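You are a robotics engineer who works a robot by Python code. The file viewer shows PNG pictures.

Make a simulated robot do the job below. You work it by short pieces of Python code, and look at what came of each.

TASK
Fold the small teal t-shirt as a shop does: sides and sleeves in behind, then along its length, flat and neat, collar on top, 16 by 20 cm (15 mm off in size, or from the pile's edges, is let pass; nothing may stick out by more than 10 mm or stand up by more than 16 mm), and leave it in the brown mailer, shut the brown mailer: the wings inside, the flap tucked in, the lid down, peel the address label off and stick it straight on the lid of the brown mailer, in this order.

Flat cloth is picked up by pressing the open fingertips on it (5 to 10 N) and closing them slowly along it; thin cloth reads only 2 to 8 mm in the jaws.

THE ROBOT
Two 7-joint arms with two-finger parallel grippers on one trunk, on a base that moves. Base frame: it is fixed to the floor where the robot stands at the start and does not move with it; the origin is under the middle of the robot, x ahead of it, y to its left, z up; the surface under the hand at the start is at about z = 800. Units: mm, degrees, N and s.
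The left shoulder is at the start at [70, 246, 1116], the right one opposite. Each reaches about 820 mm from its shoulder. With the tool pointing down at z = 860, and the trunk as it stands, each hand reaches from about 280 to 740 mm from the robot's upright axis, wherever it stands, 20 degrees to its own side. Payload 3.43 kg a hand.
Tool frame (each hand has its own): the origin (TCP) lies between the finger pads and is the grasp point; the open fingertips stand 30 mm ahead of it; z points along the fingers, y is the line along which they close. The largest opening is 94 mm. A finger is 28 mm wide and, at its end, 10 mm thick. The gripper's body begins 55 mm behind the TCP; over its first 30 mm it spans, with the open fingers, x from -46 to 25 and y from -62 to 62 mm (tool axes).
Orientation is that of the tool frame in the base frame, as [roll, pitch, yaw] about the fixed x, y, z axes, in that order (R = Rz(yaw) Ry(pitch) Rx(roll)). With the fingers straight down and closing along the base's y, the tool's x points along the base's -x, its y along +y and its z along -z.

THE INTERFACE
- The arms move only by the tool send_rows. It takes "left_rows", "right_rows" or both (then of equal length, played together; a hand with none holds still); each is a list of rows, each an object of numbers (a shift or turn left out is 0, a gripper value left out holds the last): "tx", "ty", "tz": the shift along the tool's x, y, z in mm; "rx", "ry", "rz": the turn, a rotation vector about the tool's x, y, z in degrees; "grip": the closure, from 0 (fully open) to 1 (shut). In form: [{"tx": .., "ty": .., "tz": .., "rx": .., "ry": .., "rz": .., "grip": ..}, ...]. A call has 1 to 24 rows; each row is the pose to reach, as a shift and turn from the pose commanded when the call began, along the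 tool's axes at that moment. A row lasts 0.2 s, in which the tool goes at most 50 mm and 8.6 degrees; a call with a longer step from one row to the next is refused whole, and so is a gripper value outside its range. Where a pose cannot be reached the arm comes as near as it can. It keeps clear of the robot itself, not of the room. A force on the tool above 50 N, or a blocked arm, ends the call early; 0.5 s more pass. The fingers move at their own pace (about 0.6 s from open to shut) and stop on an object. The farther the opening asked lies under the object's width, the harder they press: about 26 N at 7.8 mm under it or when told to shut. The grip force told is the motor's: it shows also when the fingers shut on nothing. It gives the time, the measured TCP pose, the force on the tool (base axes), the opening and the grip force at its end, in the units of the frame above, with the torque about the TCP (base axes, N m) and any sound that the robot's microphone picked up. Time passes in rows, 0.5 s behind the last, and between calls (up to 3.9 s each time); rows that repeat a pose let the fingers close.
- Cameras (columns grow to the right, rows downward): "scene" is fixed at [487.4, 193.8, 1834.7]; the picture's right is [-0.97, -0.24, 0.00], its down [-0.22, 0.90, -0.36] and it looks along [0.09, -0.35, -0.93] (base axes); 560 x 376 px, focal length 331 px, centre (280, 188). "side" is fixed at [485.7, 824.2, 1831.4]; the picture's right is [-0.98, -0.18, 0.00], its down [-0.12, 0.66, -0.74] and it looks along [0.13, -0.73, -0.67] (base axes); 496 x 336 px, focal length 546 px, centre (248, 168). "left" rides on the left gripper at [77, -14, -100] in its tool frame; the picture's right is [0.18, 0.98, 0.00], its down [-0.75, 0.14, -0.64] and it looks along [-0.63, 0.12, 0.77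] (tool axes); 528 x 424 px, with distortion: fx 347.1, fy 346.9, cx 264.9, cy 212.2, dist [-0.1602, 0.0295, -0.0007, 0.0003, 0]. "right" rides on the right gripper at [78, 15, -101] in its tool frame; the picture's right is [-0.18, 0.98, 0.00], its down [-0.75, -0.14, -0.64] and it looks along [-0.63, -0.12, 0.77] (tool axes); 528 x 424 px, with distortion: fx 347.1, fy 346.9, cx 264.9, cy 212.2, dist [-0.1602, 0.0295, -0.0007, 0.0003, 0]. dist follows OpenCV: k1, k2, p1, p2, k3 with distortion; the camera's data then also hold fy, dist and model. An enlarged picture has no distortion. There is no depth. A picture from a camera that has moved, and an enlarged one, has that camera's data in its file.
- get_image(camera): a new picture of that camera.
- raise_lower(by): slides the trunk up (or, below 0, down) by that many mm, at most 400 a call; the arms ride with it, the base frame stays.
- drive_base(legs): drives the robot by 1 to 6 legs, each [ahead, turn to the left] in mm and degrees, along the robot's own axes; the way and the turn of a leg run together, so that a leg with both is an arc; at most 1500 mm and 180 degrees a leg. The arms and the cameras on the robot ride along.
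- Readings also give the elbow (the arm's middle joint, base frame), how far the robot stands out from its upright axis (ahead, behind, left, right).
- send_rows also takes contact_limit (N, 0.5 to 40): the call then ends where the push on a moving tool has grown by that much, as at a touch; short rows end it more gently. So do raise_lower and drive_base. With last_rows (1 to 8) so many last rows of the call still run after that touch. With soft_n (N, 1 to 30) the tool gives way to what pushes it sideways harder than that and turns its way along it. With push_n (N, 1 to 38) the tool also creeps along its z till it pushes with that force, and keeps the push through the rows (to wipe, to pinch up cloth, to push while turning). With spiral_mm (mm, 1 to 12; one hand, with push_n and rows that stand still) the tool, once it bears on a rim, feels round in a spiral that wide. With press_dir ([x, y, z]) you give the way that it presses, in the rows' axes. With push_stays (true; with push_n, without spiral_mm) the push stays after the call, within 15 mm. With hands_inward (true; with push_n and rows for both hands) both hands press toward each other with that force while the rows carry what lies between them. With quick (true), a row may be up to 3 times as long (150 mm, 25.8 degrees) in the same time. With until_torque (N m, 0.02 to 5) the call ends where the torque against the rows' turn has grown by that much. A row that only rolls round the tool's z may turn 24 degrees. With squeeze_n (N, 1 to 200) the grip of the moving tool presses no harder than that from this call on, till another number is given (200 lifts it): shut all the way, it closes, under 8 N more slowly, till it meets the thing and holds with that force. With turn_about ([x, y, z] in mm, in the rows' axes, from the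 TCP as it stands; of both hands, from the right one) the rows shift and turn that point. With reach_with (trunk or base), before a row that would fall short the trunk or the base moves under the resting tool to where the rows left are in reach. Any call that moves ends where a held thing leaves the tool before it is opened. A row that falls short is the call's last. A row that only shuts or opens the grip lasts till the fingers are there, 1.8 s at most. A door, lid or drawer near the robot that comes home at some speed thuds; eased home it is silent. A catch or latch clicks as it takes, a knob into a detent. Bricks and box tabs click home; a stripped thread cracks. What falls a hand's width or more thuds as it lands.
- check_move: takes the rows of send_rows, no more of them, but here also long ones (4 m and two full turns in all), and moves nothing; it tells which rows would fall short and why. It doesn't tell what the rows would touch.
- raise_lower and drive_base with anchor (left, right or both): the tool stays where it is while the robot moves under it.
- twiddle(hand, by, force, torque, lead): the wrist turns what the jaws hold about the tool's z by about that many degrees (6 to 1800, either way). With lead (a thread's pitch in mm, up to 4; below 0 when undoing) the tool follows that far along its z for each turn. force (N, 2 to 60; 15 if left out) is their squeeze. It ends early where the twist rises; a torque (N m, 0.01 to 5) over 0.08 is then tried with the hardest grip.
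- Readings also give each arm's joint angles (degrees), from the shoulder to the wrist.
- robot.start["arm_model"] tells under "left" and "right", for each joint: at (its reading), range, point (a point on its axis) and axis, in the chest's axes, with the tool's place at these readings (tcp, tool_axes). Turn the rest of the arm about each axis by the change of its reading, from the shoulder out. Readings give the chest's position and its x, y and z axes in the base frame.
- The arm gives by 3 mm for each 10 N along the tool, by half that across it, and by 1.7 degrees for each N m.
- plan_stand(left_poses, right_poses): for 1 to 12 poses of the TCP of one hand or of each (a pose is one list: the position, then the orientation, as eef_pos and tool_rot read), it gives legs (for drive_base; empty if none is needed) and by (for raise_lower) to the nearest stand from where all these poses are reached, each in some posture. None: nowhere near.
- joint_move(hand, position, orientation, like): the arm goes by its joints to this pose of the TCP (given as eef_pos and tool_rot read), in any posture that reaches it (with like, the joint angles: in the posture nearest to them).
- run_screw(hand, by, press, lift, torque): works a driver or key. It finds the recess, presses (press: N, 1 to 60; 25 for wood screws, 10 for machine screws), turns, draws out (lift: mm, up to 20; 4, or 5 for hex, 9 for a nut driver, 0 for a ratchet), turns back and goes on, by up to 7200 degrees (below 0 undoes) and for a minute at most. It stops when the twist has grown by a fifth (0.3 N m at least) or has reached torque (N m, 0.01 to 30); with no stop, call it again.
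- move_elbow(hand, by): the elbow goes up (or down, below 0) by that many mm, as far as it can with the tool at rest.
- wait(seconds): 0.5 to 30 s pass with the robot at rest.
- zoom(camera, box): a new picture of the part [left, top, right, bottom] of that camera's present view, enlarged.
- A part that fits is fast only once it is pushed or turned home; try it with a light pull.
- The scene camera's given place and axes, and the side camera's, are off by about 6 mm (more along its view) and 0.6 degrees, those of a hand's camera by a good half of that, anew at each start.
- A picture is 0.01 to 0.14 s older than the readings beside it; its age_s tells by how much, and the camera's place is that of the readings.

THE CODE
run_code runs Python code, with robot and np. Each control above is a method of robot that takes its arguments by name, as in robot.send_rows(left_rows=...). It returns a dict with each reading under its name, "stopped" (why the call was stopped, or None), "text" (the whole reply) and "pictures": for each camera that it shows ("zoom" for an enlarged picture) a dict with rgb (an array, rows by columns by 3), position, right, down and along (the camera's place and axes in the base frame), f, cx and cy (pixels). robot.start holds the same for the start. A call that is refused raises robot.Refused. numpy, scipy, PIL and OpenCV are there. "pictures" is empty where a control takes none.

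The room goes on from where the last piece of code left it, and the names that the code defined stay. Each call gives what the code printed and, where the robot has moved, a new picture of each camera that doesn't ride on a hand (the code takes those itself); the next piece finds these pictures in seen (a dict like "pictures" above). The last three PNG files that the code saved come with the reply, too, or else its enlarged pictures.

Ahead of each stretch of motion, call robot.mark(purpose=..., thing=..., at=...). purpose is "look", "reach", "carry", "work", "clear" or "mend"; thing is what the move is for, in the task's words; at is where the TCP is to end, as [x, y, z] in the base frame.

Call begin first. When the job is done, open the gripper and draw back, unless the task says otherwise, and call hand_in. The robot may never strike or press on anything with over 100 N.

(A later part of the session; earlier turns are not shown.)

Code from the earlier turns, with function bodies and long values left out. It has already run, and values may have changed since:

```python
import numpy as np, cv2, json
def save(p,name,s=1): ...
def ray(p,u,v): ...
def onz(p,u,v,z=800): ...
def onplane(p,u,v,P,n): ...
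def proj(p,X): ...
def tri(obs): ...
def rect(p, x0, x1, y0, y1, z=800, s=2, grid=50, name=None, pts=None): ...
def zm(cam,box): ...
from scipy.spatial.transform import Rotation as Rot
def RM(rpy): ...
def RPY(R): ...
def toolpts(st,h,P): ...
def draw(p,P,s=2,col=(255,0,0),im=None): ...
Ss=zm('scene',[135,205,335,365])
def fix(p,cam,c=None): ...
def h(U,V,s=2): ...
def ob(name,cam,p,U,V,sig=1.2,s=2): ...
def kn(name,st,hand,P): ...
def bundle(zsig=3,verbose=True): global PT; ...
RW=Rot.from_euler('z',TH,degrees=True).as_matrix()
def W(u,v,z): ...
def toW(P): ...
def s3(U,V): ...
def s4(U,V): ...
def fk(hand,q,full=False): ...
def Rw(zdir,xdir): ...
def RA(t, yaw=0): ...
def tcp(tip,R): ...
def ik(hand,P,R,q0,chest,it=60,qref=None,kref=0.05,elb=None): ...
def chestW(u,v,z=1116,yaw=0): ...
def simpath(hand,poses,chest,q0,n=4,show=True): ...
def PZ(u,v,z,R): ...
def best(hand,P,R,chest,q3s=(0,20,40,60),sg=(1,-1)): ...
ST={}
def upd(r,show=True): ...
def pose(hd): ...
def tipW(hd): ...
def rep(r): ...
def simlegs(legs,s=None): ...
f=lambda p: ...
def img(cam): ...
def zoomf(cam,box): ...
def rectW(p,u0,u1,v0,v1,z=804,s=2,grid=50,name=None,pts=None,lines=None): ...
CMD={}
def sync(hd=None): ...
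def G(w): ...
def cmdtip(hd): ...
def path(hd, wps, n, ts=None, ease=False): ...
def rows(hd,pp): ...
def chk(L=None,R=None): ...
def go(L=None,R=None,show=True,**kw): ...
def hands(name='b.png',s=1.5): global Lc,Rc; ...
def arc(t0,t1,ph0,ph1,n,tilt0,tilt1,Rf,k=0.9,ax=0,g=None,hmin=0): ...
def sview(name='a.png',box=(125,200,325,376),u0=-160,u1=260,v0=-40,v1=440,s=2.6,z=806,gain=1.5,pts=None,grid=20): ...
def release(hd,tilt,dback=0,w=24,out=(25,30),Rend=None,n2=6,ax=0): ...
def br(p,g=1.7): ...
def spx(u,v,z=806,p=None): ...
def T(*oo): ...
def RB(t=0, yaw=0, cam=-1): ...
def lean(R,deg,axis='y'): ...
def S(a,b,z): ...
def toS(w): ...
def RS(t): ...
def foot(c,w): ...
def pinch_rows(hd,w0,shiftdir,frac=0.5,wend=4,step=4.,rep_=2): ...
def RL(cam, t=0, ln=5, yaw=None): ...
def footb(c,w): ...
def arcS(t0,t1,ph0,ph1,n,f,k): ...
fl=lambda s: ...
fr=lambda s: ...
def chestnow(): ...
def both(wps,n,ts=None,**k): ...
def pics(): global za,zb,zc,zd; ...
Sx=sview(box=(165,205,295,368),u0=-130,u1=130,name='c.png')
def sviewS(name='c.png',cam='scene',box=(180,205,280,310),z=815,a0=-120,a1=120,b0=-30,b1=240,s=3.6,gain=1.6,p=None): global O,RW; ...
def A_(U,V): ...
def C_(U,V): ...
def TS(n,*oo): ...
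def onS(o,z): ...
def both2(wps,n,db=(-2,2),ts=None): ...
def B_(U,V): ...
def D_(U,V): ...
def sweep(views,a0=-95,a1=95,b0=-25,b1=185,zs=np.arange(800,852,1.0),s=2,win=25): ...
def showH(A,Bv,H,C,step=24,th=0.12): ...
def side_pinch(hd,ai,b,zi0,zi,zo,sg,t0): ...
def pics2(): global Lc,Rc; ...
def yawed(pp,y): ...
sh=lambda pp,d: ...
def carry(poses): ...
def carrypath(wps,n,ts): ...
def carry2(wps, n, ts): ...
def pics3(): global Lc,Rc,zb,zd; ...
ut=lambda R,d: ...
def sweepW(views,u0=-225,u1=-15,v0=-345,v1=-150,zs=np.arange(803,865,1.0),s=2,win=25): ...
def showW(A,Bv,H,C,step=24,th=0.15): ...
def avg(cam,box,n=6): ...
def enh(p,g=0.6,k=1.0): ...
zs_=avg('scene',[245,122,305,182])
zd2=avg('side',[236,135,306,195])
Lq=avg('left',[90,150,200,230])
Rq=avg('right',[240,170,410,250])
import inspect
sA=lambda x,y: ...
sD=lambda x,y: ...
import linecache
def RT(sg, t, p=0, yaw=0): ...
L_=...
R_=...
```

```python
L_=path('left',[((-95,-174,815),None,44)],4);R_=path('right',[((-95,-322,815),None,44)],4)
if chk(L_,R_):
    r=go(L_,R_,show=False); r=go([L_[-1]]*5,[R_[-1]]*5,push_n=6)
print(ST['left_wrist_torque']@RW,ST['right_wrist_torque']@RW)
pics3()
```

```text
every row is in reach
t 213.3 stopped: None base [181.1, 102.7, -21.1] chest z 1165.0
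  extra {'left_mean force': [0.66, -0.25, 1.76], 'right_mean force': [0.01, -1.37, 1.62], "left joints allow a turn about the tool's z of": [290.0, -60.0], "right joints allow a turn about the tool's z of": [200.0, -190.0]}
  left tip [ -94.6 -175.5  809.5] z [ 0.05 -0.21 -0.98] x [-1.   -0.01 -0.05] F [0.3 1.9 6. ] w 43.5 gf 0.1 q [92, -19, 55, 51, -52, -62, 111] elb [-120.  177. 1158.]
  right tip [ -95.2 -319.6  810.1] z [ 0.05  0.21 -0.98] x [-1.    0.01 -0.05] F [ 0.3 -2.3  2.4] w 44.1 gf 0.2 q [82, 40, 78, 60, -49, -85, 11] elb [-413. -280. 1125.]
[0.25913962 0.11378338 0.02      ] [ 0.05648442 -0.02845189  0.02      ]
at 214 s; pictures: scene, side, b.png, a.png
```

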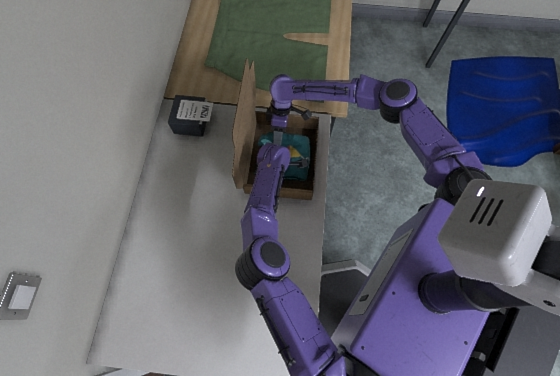

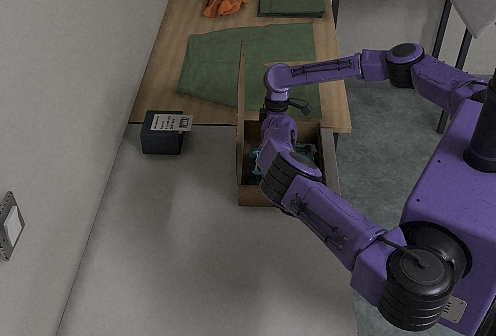

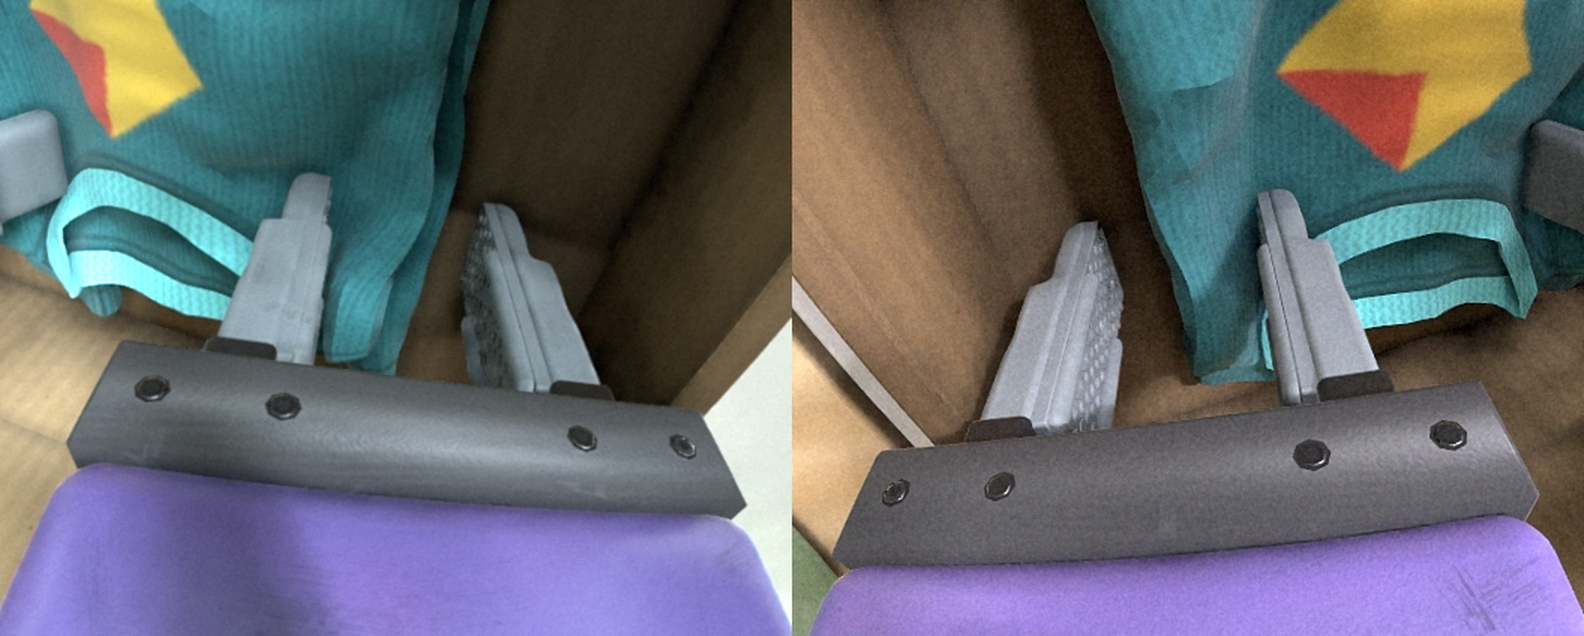

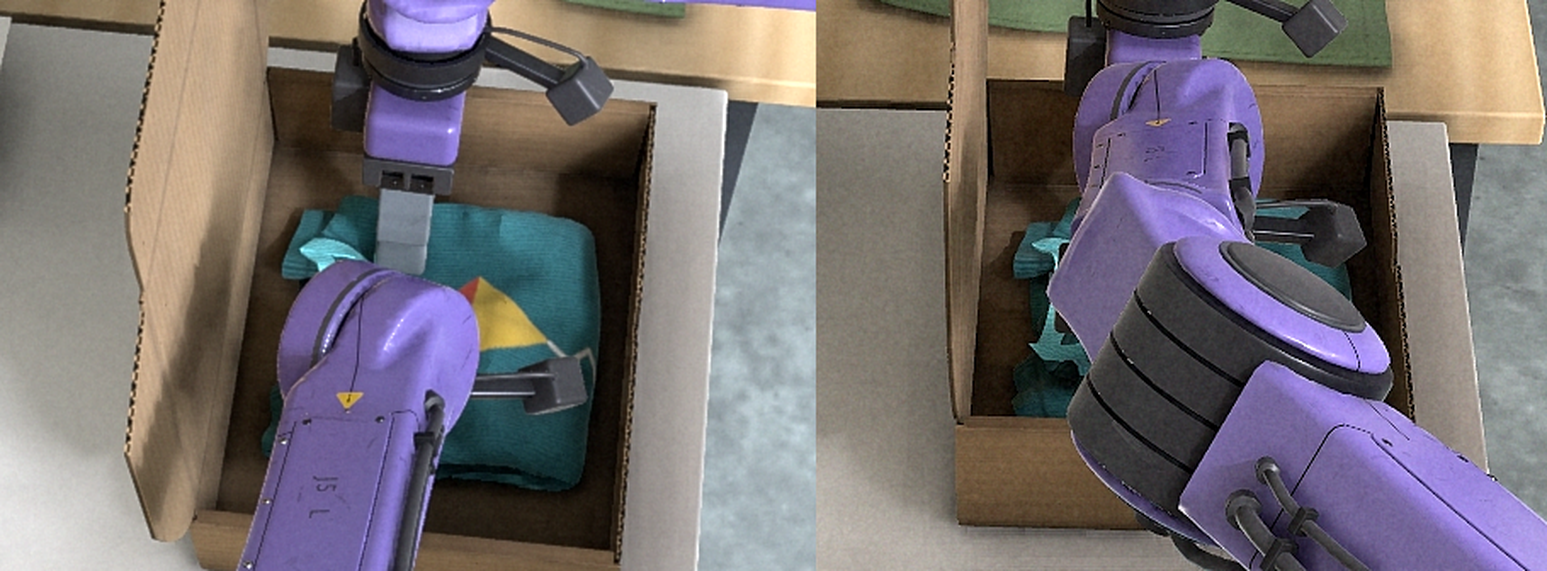

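```python
def side_pinch2(sg,u,vi,zi,zo,tmax=16):
    ws=[40,40,36,36,32,32,28,28,24,24,20,20,0,0,0,0]
    eff=np.maximum(ws,16.);sm=np.convolve(np.r_[44,eff,eff[-1]],[0.15,0.35,0.5],'valid');out=[]
    for i,(w_,e) in enumerate(zip(ws,sm)):
        t=min(np.arcsin((zi-zo)/e),np.radians(tmax),np.radians(12.5+i))
        z=max(zo+e/2*np.sin(t),min(zi-e/2*np.sin(t),zo+e/2*np.sin(t)+2.5))
        out.append((np.array([u,vi+sg*e/2*np.cos(t),z-1.5]),RT(sg,np.degrees(t),3),G(w_)))
    return out
L_=side_pinch2(1,-94.7,-196.8,814,804.9);R_=side_pinch2(-1,-95,-298.3,813.5,804.3)
print(cmdtip('left'),L_[0][0],L_[-1][0],cmdtip('right'),R_[0][0],R_[-1][0])
if chk(L_,R_): r=go(L_,R_,push_n=6)
print(ST['left_wrist_torque']@RW,ST['right_wrist_torque']@RW)
pics3()
```

```text
[ -94.55830713 -175.99664746  807.68199175] [ -94.7        -176.29778385  807.95476811] [ -94.7        -189.10990643  808.10509885] [ -95.18518561 -319.15743785  809.33080104] [ -95.         -318.80221615  807.45476811] [ -95.         -305.99009357  807.50509885]
every row is in reach
t 222.2 stopped: None base [181.1, 102.7, -21.1] chest z 1164.9
  extra {'left_mean force': [-0.83, 1.04, 6.91], 'right_mean force': [0.71, -1.32, 6.74], "left joints allow a turn about the tool's z of": [290.0, -60.0], "right joints allow a turn about the tool's z of": [200.0, -190.0]}
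  left tip [ -95.  -188.1  811. ] z [ 0.05 -0.28 -0.96] x [-1.   -0.02 -0.05] F [-0.6  1.1  6.1] w 6.0 gf 25.5 q [92, -18, 54, 52, -54, -56, 111] elb [-117.  178. 1158.]
  right tip [ -94.1 -306.5  811.7] z [ 0.06  0.27 -0.96] x [-1.    0.01 -0.06] F [ 0.  -1.2  6.5] w 7.7 gf 26.2 q [81, 40, 79, 59, -45, -86, 9] elb [-414. -279. 1123.]
[0.027218   0.11729953 0.02      ] [ 0.16512258 -0.11504144 -0.02      ]
at 222 s; pictures: scene, side, b.png, a.png
```

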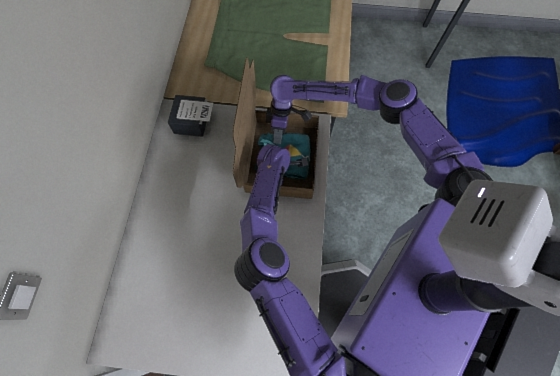

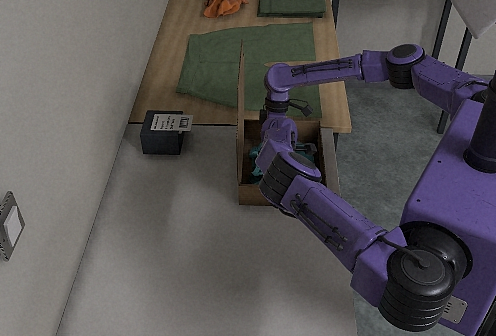

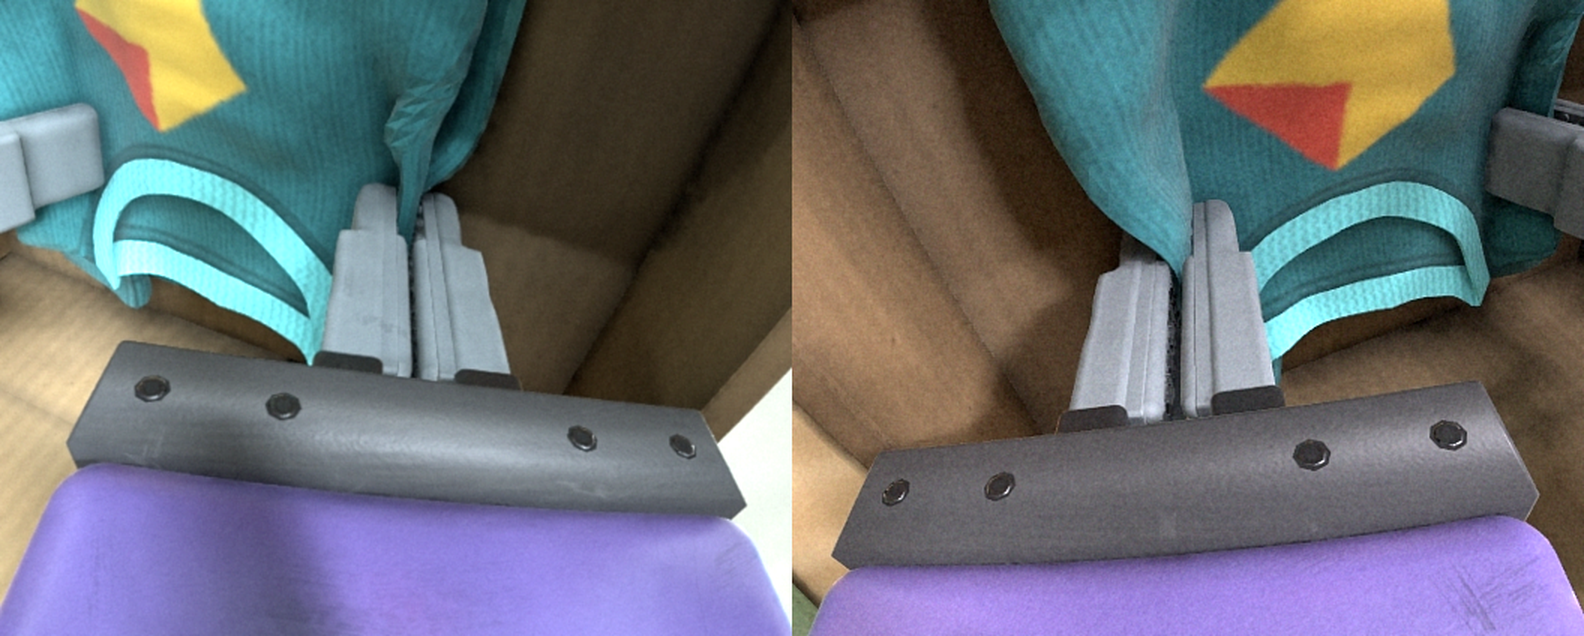

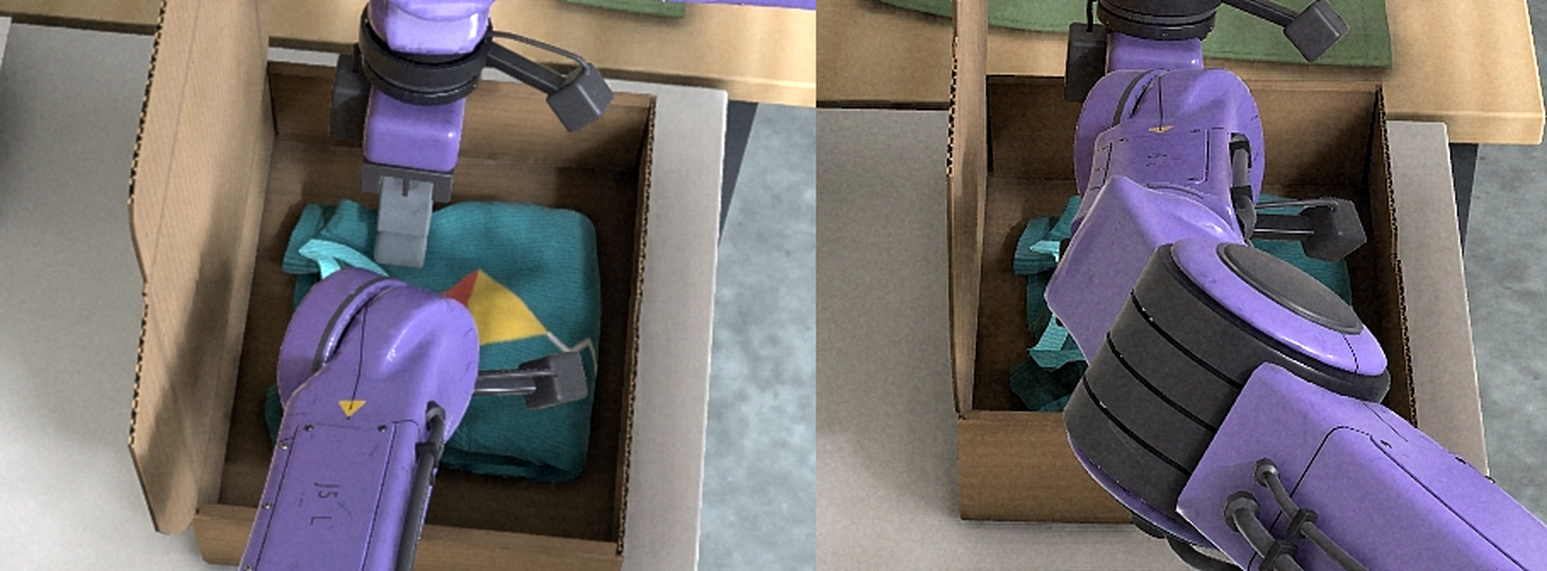

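```python
a=avg('left',[220,40,350,170],3);b=avg('right',[170,70,310,200],3)
save(np.hstack([enh(a,0.8,2.2),enh(b,0.8,2.0)]),'b.png',1.5)
```

```text
at 222 s; pictures: b.png
```

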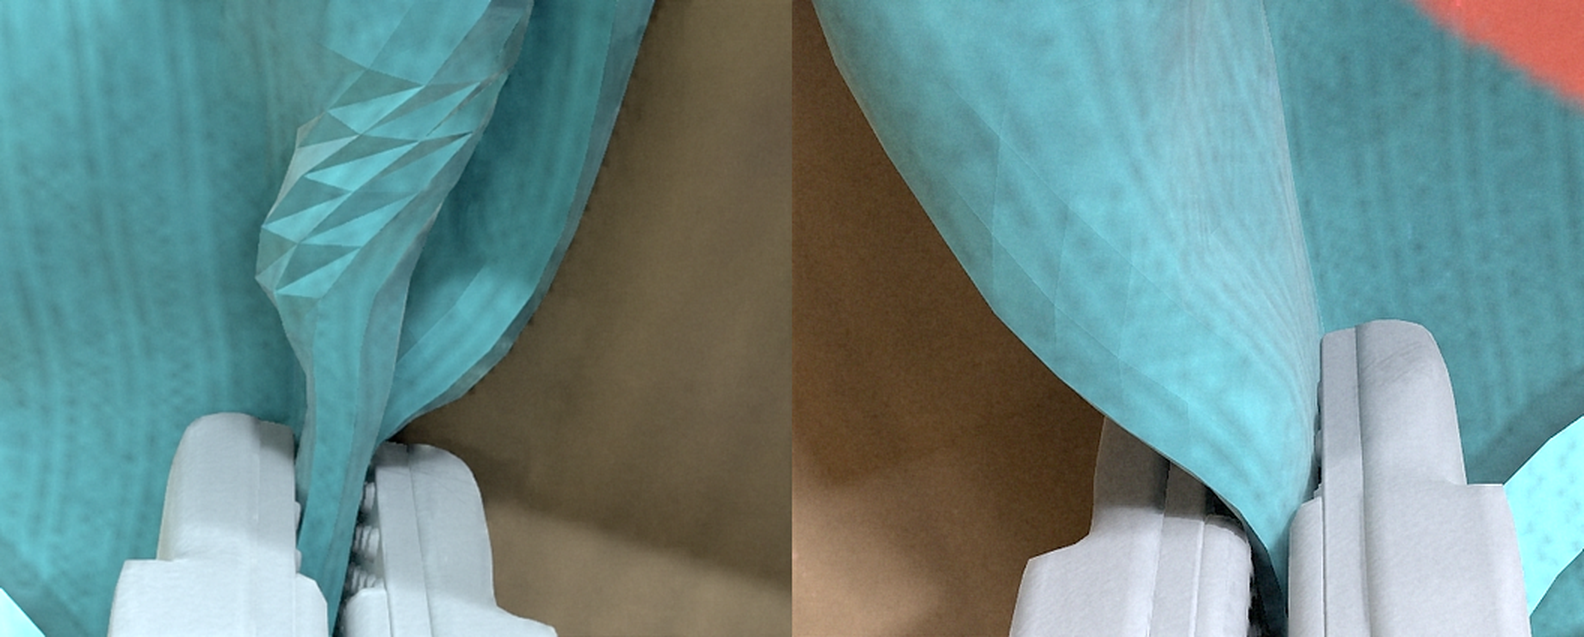

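```python
sync()
tl=cmdtip('left');tr=cmdtip('right')
pv=lambda R,d:Rot.from_rotvec(RW@np.array([0,-1.,0])*np.radians(d)).as_matrix()@R
Rl=CMD['left'][1];Rr=CMD['right'][1]
print((RW.T@pv(Rl,12)[:,2]).round(2))
L_=path('left',[(tl+[-3,1,15],pv(Rl,4),None),(tl+[-5,2,38],pv(Rl,12),None)],7,ts=[3.5,7])
R_=path('right',[(tr+[-3,-1,15],pv(Rr,4),None),(tr+[-5,-2,38],pv(Rr,12),None)],7,ts=[3.5,7])
if chk(L_,R_): r=go(L_,R_)
pics3()
```

```text
[ 0.25 -0.28 -0.93]
every row is in reach
!! left off by 4.7
t 224.2 stopped: None base [181.1, 102.7, -21.1] chest z 1165.5
  extra {"left joints allow a turn about the tool's z of": [300.0, -40.0], "right joints allow a turn about the tool's z of": [220.0, -180.0]}
  left tip [ -98.7 -187.4  844.7] z [ 0.25 -0.28 -0.93] x [-0.97 -0.02 -0.25] F [ 0.7 -3.3 -0.7] w 5.9 gf 25.9 q [100, -19, 55, 62, -68, -59, 128] elb [-123.  176. 1193.]
  right tip [ -99.1 -309.3  846.3] z [ 0.25  0.27 -0.93] x [-0.97  0.02 -0.26] F [-1.5  0.4 -0.8] w 7.4 gf 26.3 q [83, 53, 81, 75, -50, -75, 6] elb [-472. -301. 1137.]
at 225 s; pictures: scene, side, b.png, a.png
```

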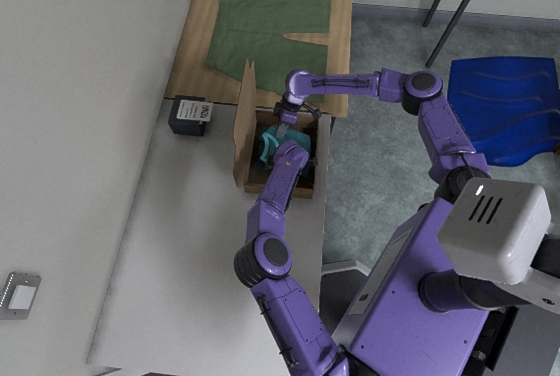

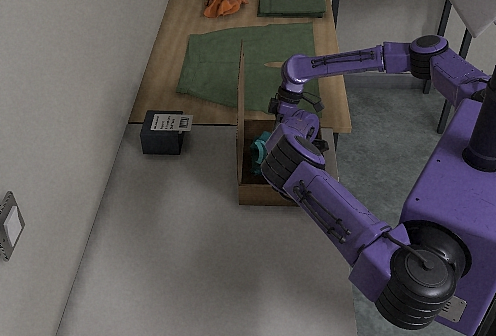

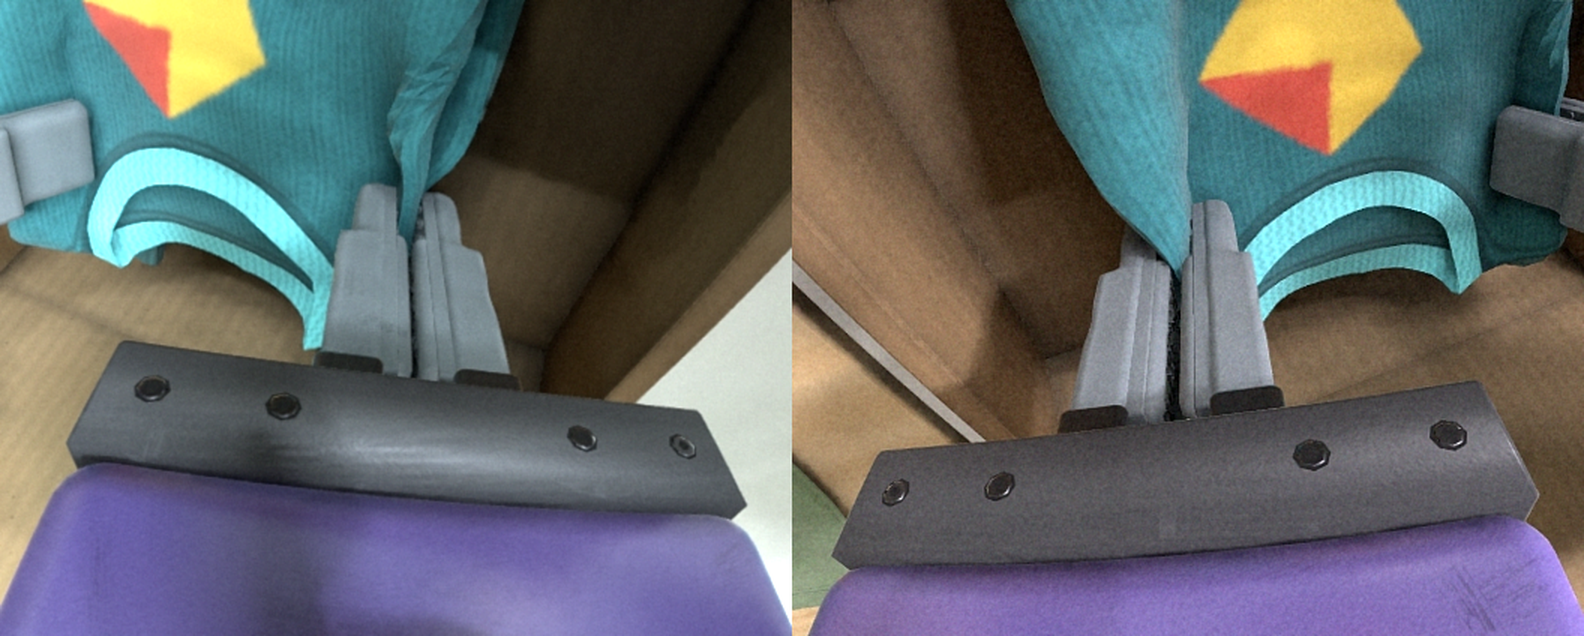

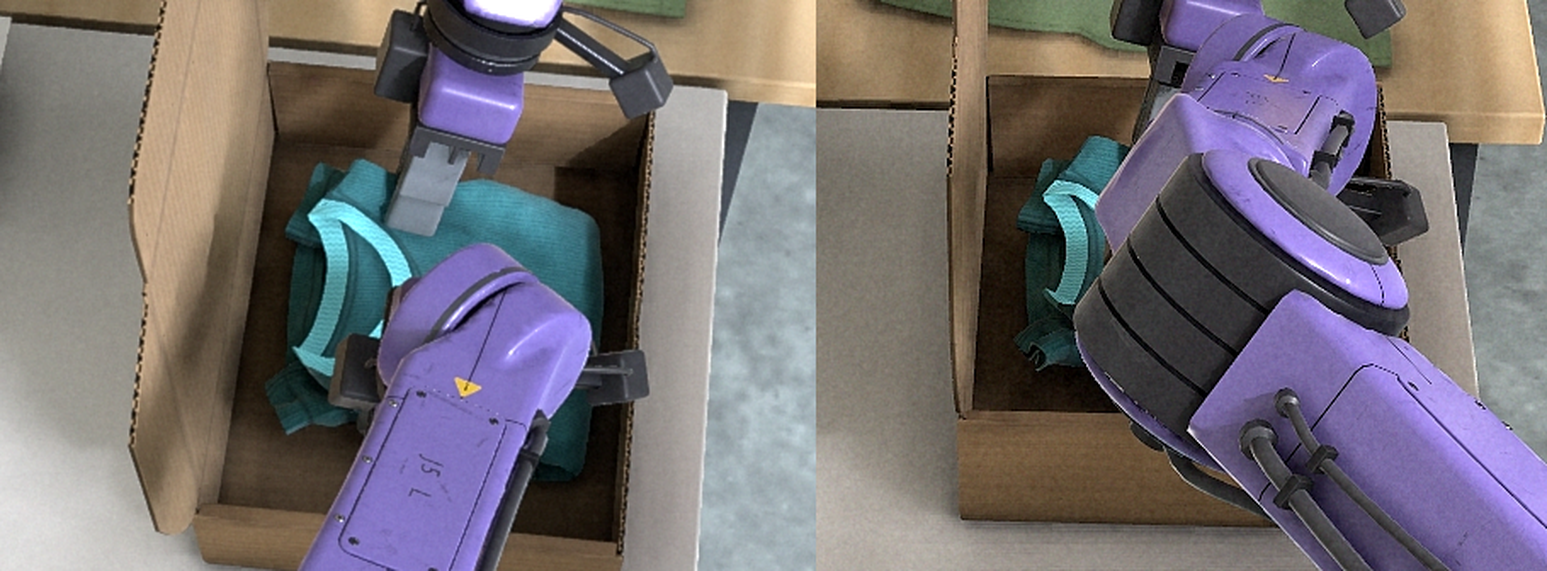

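```python
zs_=avg('scene',[245,118,305,178]);zd2=avg('side',[236,125,306,185])
save(np.hstack([enh(zs_,0.8,3)[40:376,120:330],enh(zd2,0.8,3.5)[:,80:290]]),'a.png',3.2)
```

```text
at 229 s; pictures: a.png
```

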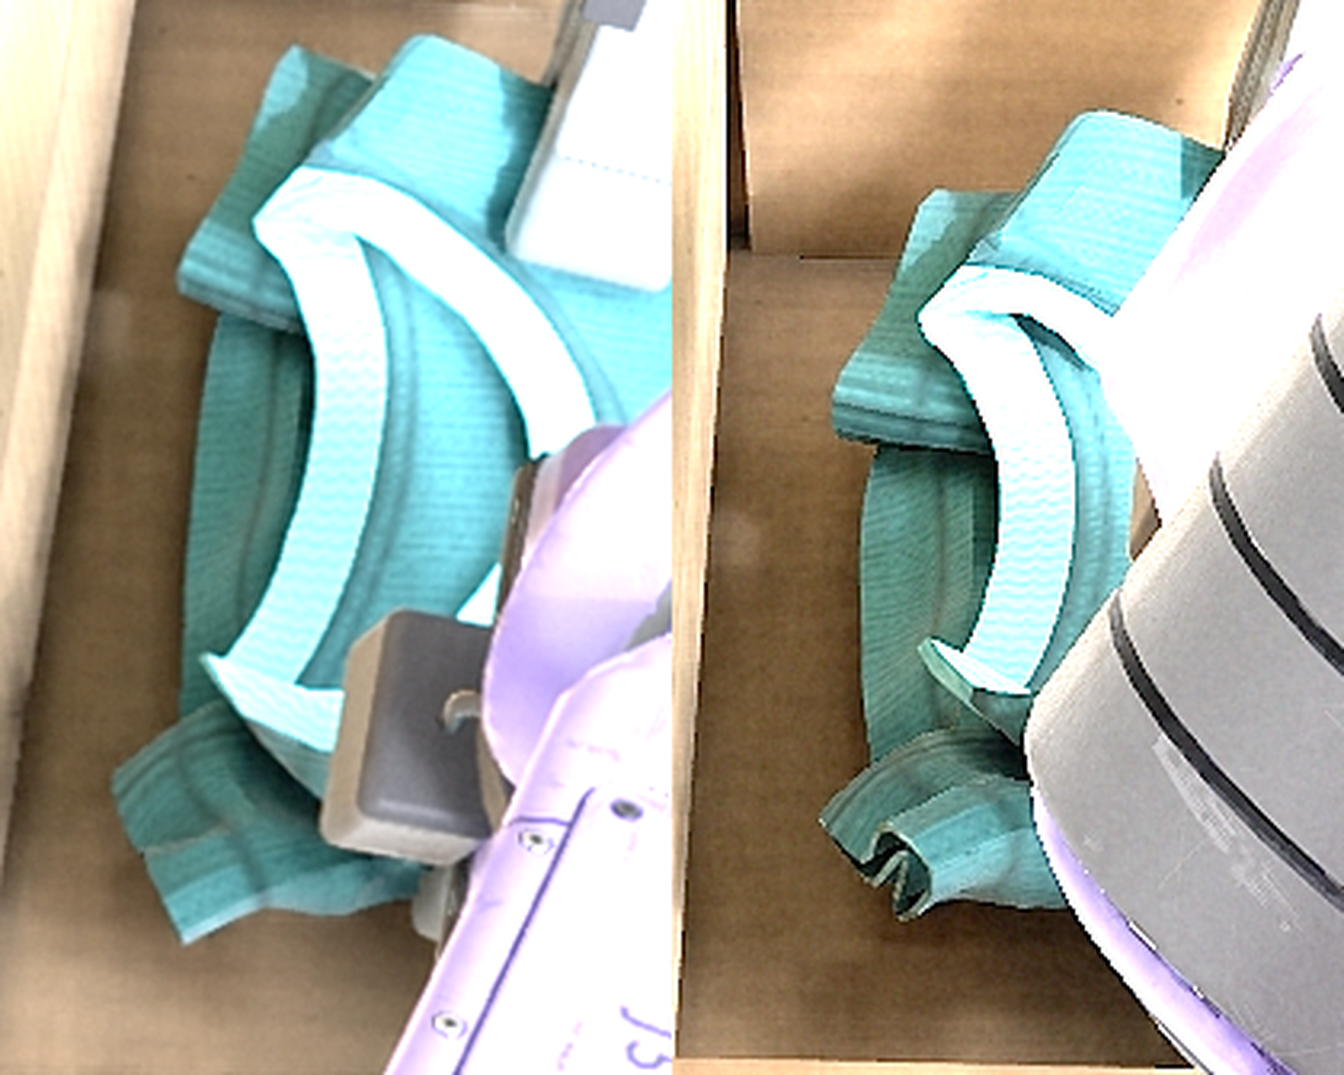

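```python
print('right seam end');T(sA(180,275),sD(834,408))
print('right flap outer corner');T(sA(296,46),sD(935,190))
print('left flap tip');T(sA(112,778),sD(820,822))
print('left corner');T(sA(186,942),sD(900,918))
print('collar tips');T(sA(203,655),sD(922,643));T(sA(254,222),sD(920,318))
for z in (804,815,825,835):
    print(z,[toW(onz(*sA(x,y),z)).round(0) for x,y in((220,320),(192,500),(183,700))],[toW(onz(*sD(x,y),z)).round(0) for x,y in((877,450),(860,560),(868,750))])
print(sorted(k for k in ST.keys()))
```

```text
right seam end
[ -31.2 -295.6  840.1] [0.2, 0.2]
right flap outer corner
[ -46.3 -335.6  852.6] [0.2, 0.2]
left flap tip
[ -32.3 -200.   838.4] [0.3, 0.3]
left corner
[ -47.5 -167.6  848.3] [2.0, 2.0]
collar tips
[ -47.4 -211.4  864.7] [0.1, 0.1]
[ -44.6 -297.3  857.5] [0.2, 0.2]
804 [array([ -34., -308.,  804.]), array([ -34., -272.,  804.]), array([ -38., -233.,  804.])] [array([ -37., -329.,  804.]), array([ -35., -301.,  804.]), array([ -38., -255.,  804.])]
815 [array([ -36., -302.,  815.]), array([ -36., -266.,  815.]), array([ -39., -227.,  815.])] [array([ -38., -315.,  815.]), array([ -36., -288.,  815.]), array([ -39., -243.,  815.])]
825 [array([ -37., -296.,  825.]), array([ -37., -261.,  825.]), array([ -40., -222.,  825.])] [array([ -38., -303.,  825.]), array([ -36., -276.,  825.]), array([ -39., -231.,  825.])]
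835 [array([ -38., -291.,  835.]), array([ -38., -255.,  835.]), array([ -42., -217.,  835.])] [array([ -38., -292.,  835.]), array([ -37., -265.,  835.]), array([ -39., -220.,  835.])]
['chest axes', 'chest position', 'clock', "left joints allow a turn about the tool's z of", 'left_eef_pos', 'left_elbow', 'left_finger_force', 'left_ft_force', 'left_grip_width', 'left_joint angles', 'left_mean force', 'left_still pressing with', 'left_tool_rot', 'left_wrist_torque', "right joints allow a turn about the tool's z of", 'right_eef_pos', 'right_elbow', 'right_finger_force', 'right_ft_force', 'right_grip_width', 'right_joint angles', 'right_mean force', 'right_still pressing with', 'right_tool_rot', 'right_wrist_torque', 'robot x, y, heading', 'stands out', 'stopped', 'trunk travel left (down, up)']
at 229 s; pictures: none, as the robot has not moved
```

```python
a=rectW(fix(Ss,'scene') if abs(toW(np.array(Ss['position']))[0]+160)<1 else Ss,-240,240,-40,440,z=804,s=2,grid=20)
save(a,'a.png',1)
b=rectW(Sx,-120,120,-40,440,z=808,s=3,grid=20);save(b,'b.png',1)
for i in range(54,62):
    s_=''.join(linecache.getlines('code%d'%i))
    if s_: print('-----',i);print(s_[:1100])
```

```text
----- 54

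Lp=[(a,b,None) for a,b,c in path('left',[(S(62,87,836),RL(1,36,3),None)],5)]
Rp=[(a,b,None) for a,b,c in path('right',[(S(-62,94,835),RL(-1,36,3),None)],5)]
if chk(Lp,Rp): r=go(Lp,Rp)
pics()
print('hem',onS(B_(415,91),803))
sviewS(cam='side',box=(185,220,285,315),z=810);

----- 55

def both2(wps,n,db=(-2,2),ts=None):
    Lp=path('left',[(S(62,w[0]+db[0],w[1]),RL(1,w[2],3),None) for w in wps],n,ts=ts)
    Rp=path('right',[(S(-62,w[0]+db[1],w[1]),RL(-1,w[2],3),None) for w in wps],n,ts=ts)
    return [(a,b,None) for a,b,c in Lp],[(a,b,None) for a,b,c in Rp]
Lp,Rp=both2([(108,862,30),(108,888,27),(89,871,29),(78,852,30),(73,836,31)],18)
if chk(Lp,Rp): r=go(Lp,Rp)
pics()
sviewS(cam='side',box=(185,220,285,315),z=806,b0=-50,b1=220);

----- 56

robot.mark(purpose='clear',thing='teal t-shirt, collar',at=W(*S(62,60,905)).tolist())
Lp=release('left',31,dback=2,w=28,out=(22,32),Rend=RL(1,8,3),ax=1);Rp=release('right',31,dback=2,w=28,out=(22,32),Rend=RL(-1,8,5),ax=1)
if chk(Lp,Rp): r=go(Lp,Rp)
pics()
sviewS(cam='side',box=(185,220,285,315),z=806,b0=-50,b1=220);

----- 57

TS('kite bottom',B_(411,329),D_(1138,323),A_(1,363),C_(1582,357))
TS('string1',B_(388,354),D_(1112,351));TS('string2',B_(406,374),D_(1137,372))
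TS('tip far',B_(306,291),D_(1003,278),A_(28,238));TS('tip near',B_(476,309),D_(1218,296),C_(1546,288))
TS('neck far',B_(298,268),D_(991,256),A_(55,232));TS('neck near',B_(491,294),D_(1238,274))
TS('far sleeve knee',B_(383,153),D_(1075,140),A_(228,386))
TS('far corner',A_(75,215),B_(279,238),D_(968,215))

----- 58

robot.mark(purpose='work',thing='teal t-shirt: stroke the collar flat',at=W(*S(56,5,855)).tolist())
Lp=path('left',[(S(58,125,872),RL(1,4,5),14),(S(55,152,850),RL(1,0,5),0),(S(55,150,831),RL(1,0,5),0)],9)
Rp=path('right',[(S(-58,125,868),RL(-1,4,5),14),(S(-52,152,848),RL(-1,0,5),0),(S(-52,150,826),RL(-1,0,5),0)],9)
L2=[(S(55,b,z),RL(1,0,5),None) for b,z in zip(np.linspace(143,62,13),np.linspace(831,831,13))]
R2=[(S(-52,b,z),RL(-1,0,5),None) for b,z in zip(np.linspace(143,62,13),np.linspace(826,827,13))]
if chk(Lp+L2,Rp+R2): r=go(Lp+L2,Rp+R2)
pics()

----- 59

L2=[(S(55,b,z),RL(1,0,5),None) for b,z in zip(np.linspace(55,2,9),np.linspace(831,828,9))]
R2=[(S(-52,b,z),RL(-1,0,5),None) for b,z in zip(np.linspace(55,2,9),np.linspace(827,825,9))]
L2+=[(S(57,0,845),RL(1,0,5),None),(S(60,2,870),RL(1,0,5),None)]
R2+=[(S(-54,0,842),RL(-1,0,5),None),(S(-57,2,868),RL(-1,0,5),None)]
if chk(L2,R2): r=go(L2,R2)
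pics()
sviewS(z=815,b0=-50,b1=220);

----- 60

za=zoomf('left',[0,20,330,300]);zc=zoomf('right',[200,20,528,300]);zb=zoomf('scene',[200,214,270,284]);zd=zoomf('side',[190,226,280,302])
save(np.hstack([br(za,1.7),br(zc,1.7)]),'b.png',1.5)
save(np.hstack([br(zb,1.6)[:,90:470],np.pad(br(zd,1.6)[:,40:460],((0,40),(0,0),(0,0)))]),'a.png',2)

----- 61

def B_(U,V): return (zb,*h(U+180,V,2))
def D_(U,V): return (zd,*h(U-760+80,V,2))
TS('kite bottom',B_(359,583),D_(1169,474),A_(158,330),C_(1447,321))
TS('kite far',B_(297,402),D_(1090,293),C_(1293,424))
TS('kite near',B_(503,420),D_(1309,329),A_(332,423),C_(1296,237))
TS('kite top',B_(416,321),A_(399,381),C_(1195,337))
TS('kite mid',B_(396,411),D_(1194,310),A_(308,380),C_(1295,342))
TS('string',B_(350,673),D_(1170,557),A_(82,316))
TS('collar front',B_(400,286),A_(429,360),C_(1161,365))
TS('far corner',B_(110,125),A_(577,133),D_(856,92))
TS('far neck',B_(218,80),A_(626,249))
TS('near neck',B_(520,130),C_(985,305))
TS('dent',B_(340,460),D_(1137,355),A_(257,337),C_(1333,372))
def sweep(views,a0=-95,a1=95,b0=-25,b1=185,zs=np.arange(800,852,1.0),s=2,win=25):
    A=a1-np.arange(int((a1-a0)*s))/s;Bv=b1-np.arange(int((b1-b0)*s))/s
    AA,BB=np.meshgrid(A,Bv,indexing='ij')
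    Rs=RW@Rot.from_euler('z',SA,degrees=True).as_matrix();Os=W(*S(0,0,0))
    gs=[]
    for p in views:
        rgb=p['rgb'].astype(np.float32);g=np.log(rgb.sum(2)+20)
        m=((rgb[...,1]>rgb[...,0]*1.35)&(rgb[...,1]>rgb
at 229 s; pictures: a.png, b.png
```

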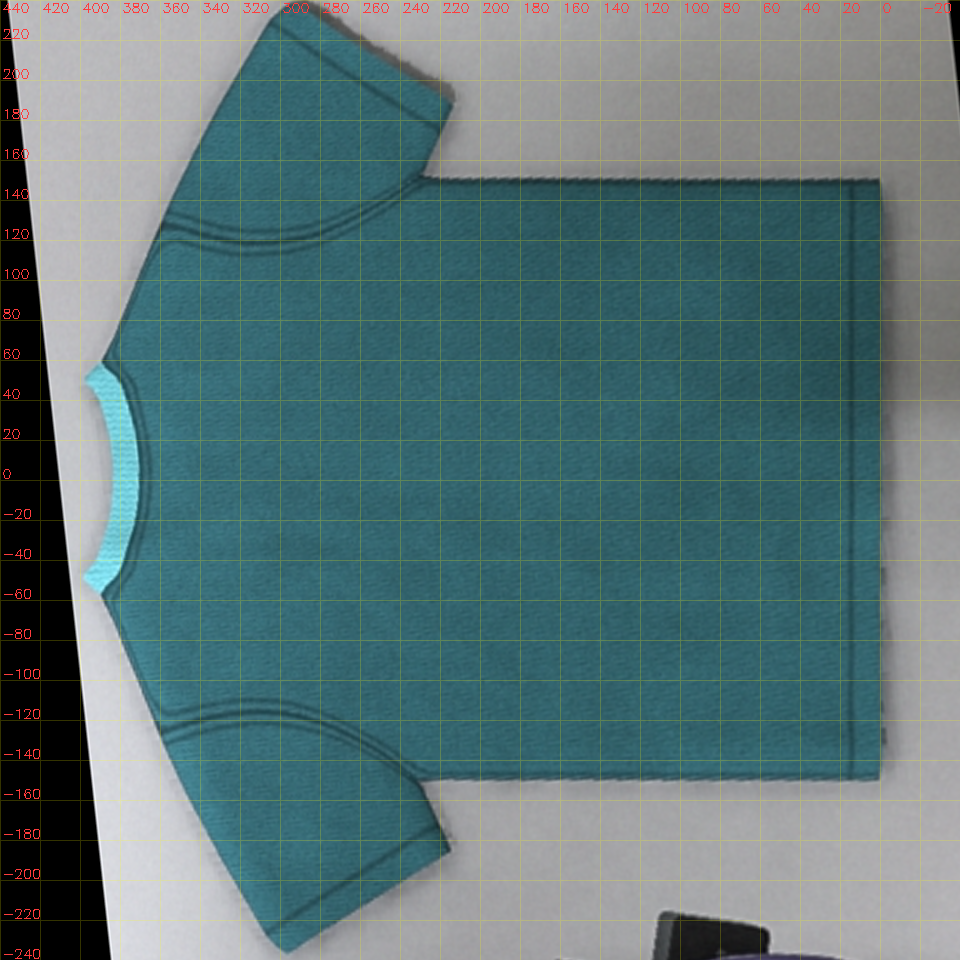

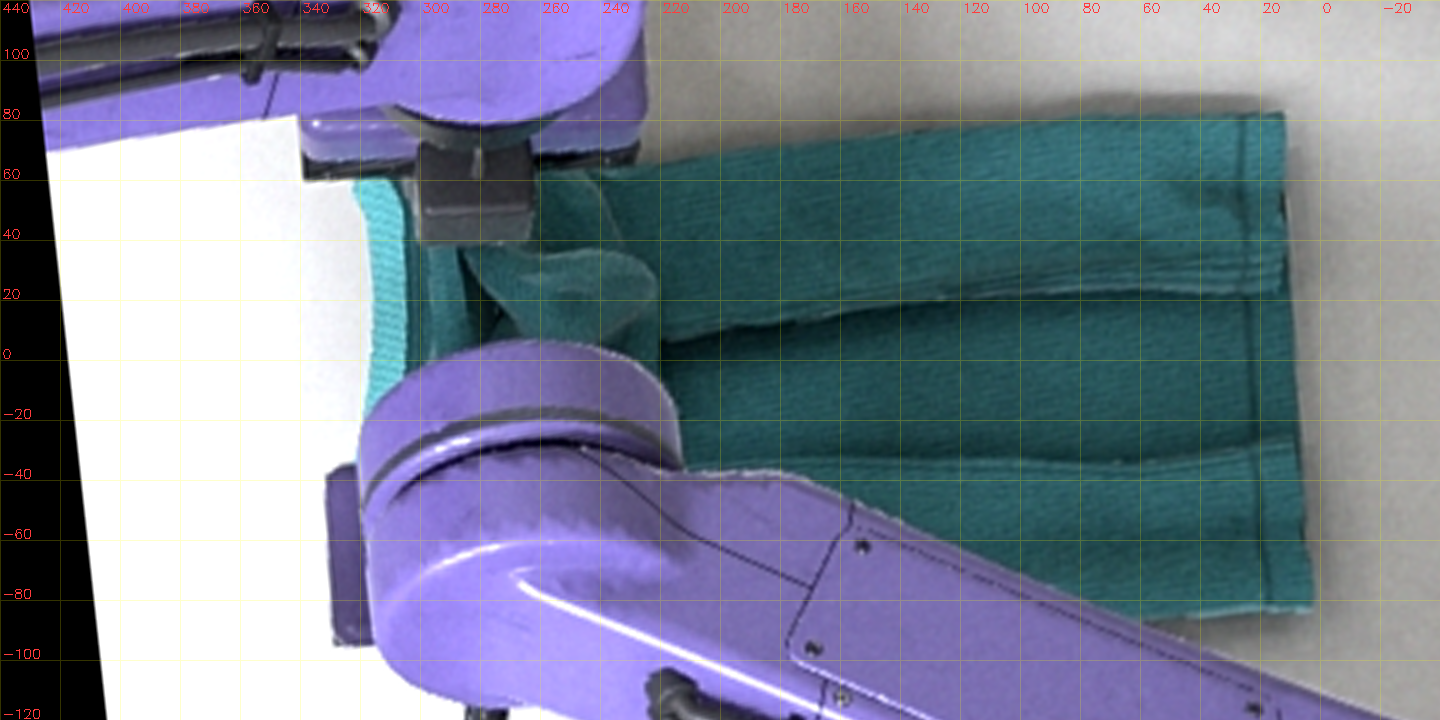

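```python
tl=cmdtip('left');tr=cmdtip('right');print(tl,tr)
Rl2=pv(Rl,12);Rr2=pv(Rr,12)
L_=path('left',[((-82,-186.5,848),Rl2,None),((-83,-186.5,838),Rl2,None),((-93,-186.5,825),pv(Rl,10),None),((-98,-186.5,817),pv(Rl,4),None)],13,ts=[4,6,10,13])
R_=path('right',[((-82,-308,847),Rr2,None),((-83,-308,837),Rr2,None),((-93,-308,824),pv(Rr,10),None),((-98,-308,816),pv(Rr,4),None)],13,ts=[4,6,10,13])
if chk(L_,R_):
    robot.mark(purpose='mend',thing='small teal t-shirt: lay the hem flat',at=W(-100,-178,845).tolist())
    r=go(L_,R_)
pics3()
zs_=avg('scene',[245,122,305,182],3);zd2=avg('side',[236,135,306,195],3)
save(np.hstack([enh(zs_,0.8,3)[40:376,120:330],enh(zd2,0.8,3.5)[:,80:290]]),'c.png',3.2)
```

```text
[-100.0344323  -186.13910444  849.01103653] [ -99.12943417 -308.49949804  849.7129087 ]
every row is in reach
t 236.2 stopped: None base [181.1, 102.7, -21.1] chest z 1165.6
  extra {"left joints allow a turn about the tool's z of": [290.0, -60.0], "right joints allow a turn about the tool's z of": [210.0, -190.0]}
  left tip [ -96.5 -187.3  814.1] z [ 0.13 -0.28 -0.95] x [-0.99 -0.02 -0.13] F [ 0.8 -2.1  0.9] w 5.9 gf 26.1 q [93, -18, 56, 56, -63, -57, 119] elb [-116.  179. 1162.]
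  right tip [ -97.6 -308.6  814.4] z [ 0.13  0.27 -0.95] x [-0.99  0.02 -0.13] F [1.1 0.1 4.6] w 7.6 gf 25.9 q [82, 45, 78, 65, -46, -80, 7] elb [-434. -289. 1129.]
at 238 s; pictures: scene, side, b.png, a.png, c.png
```

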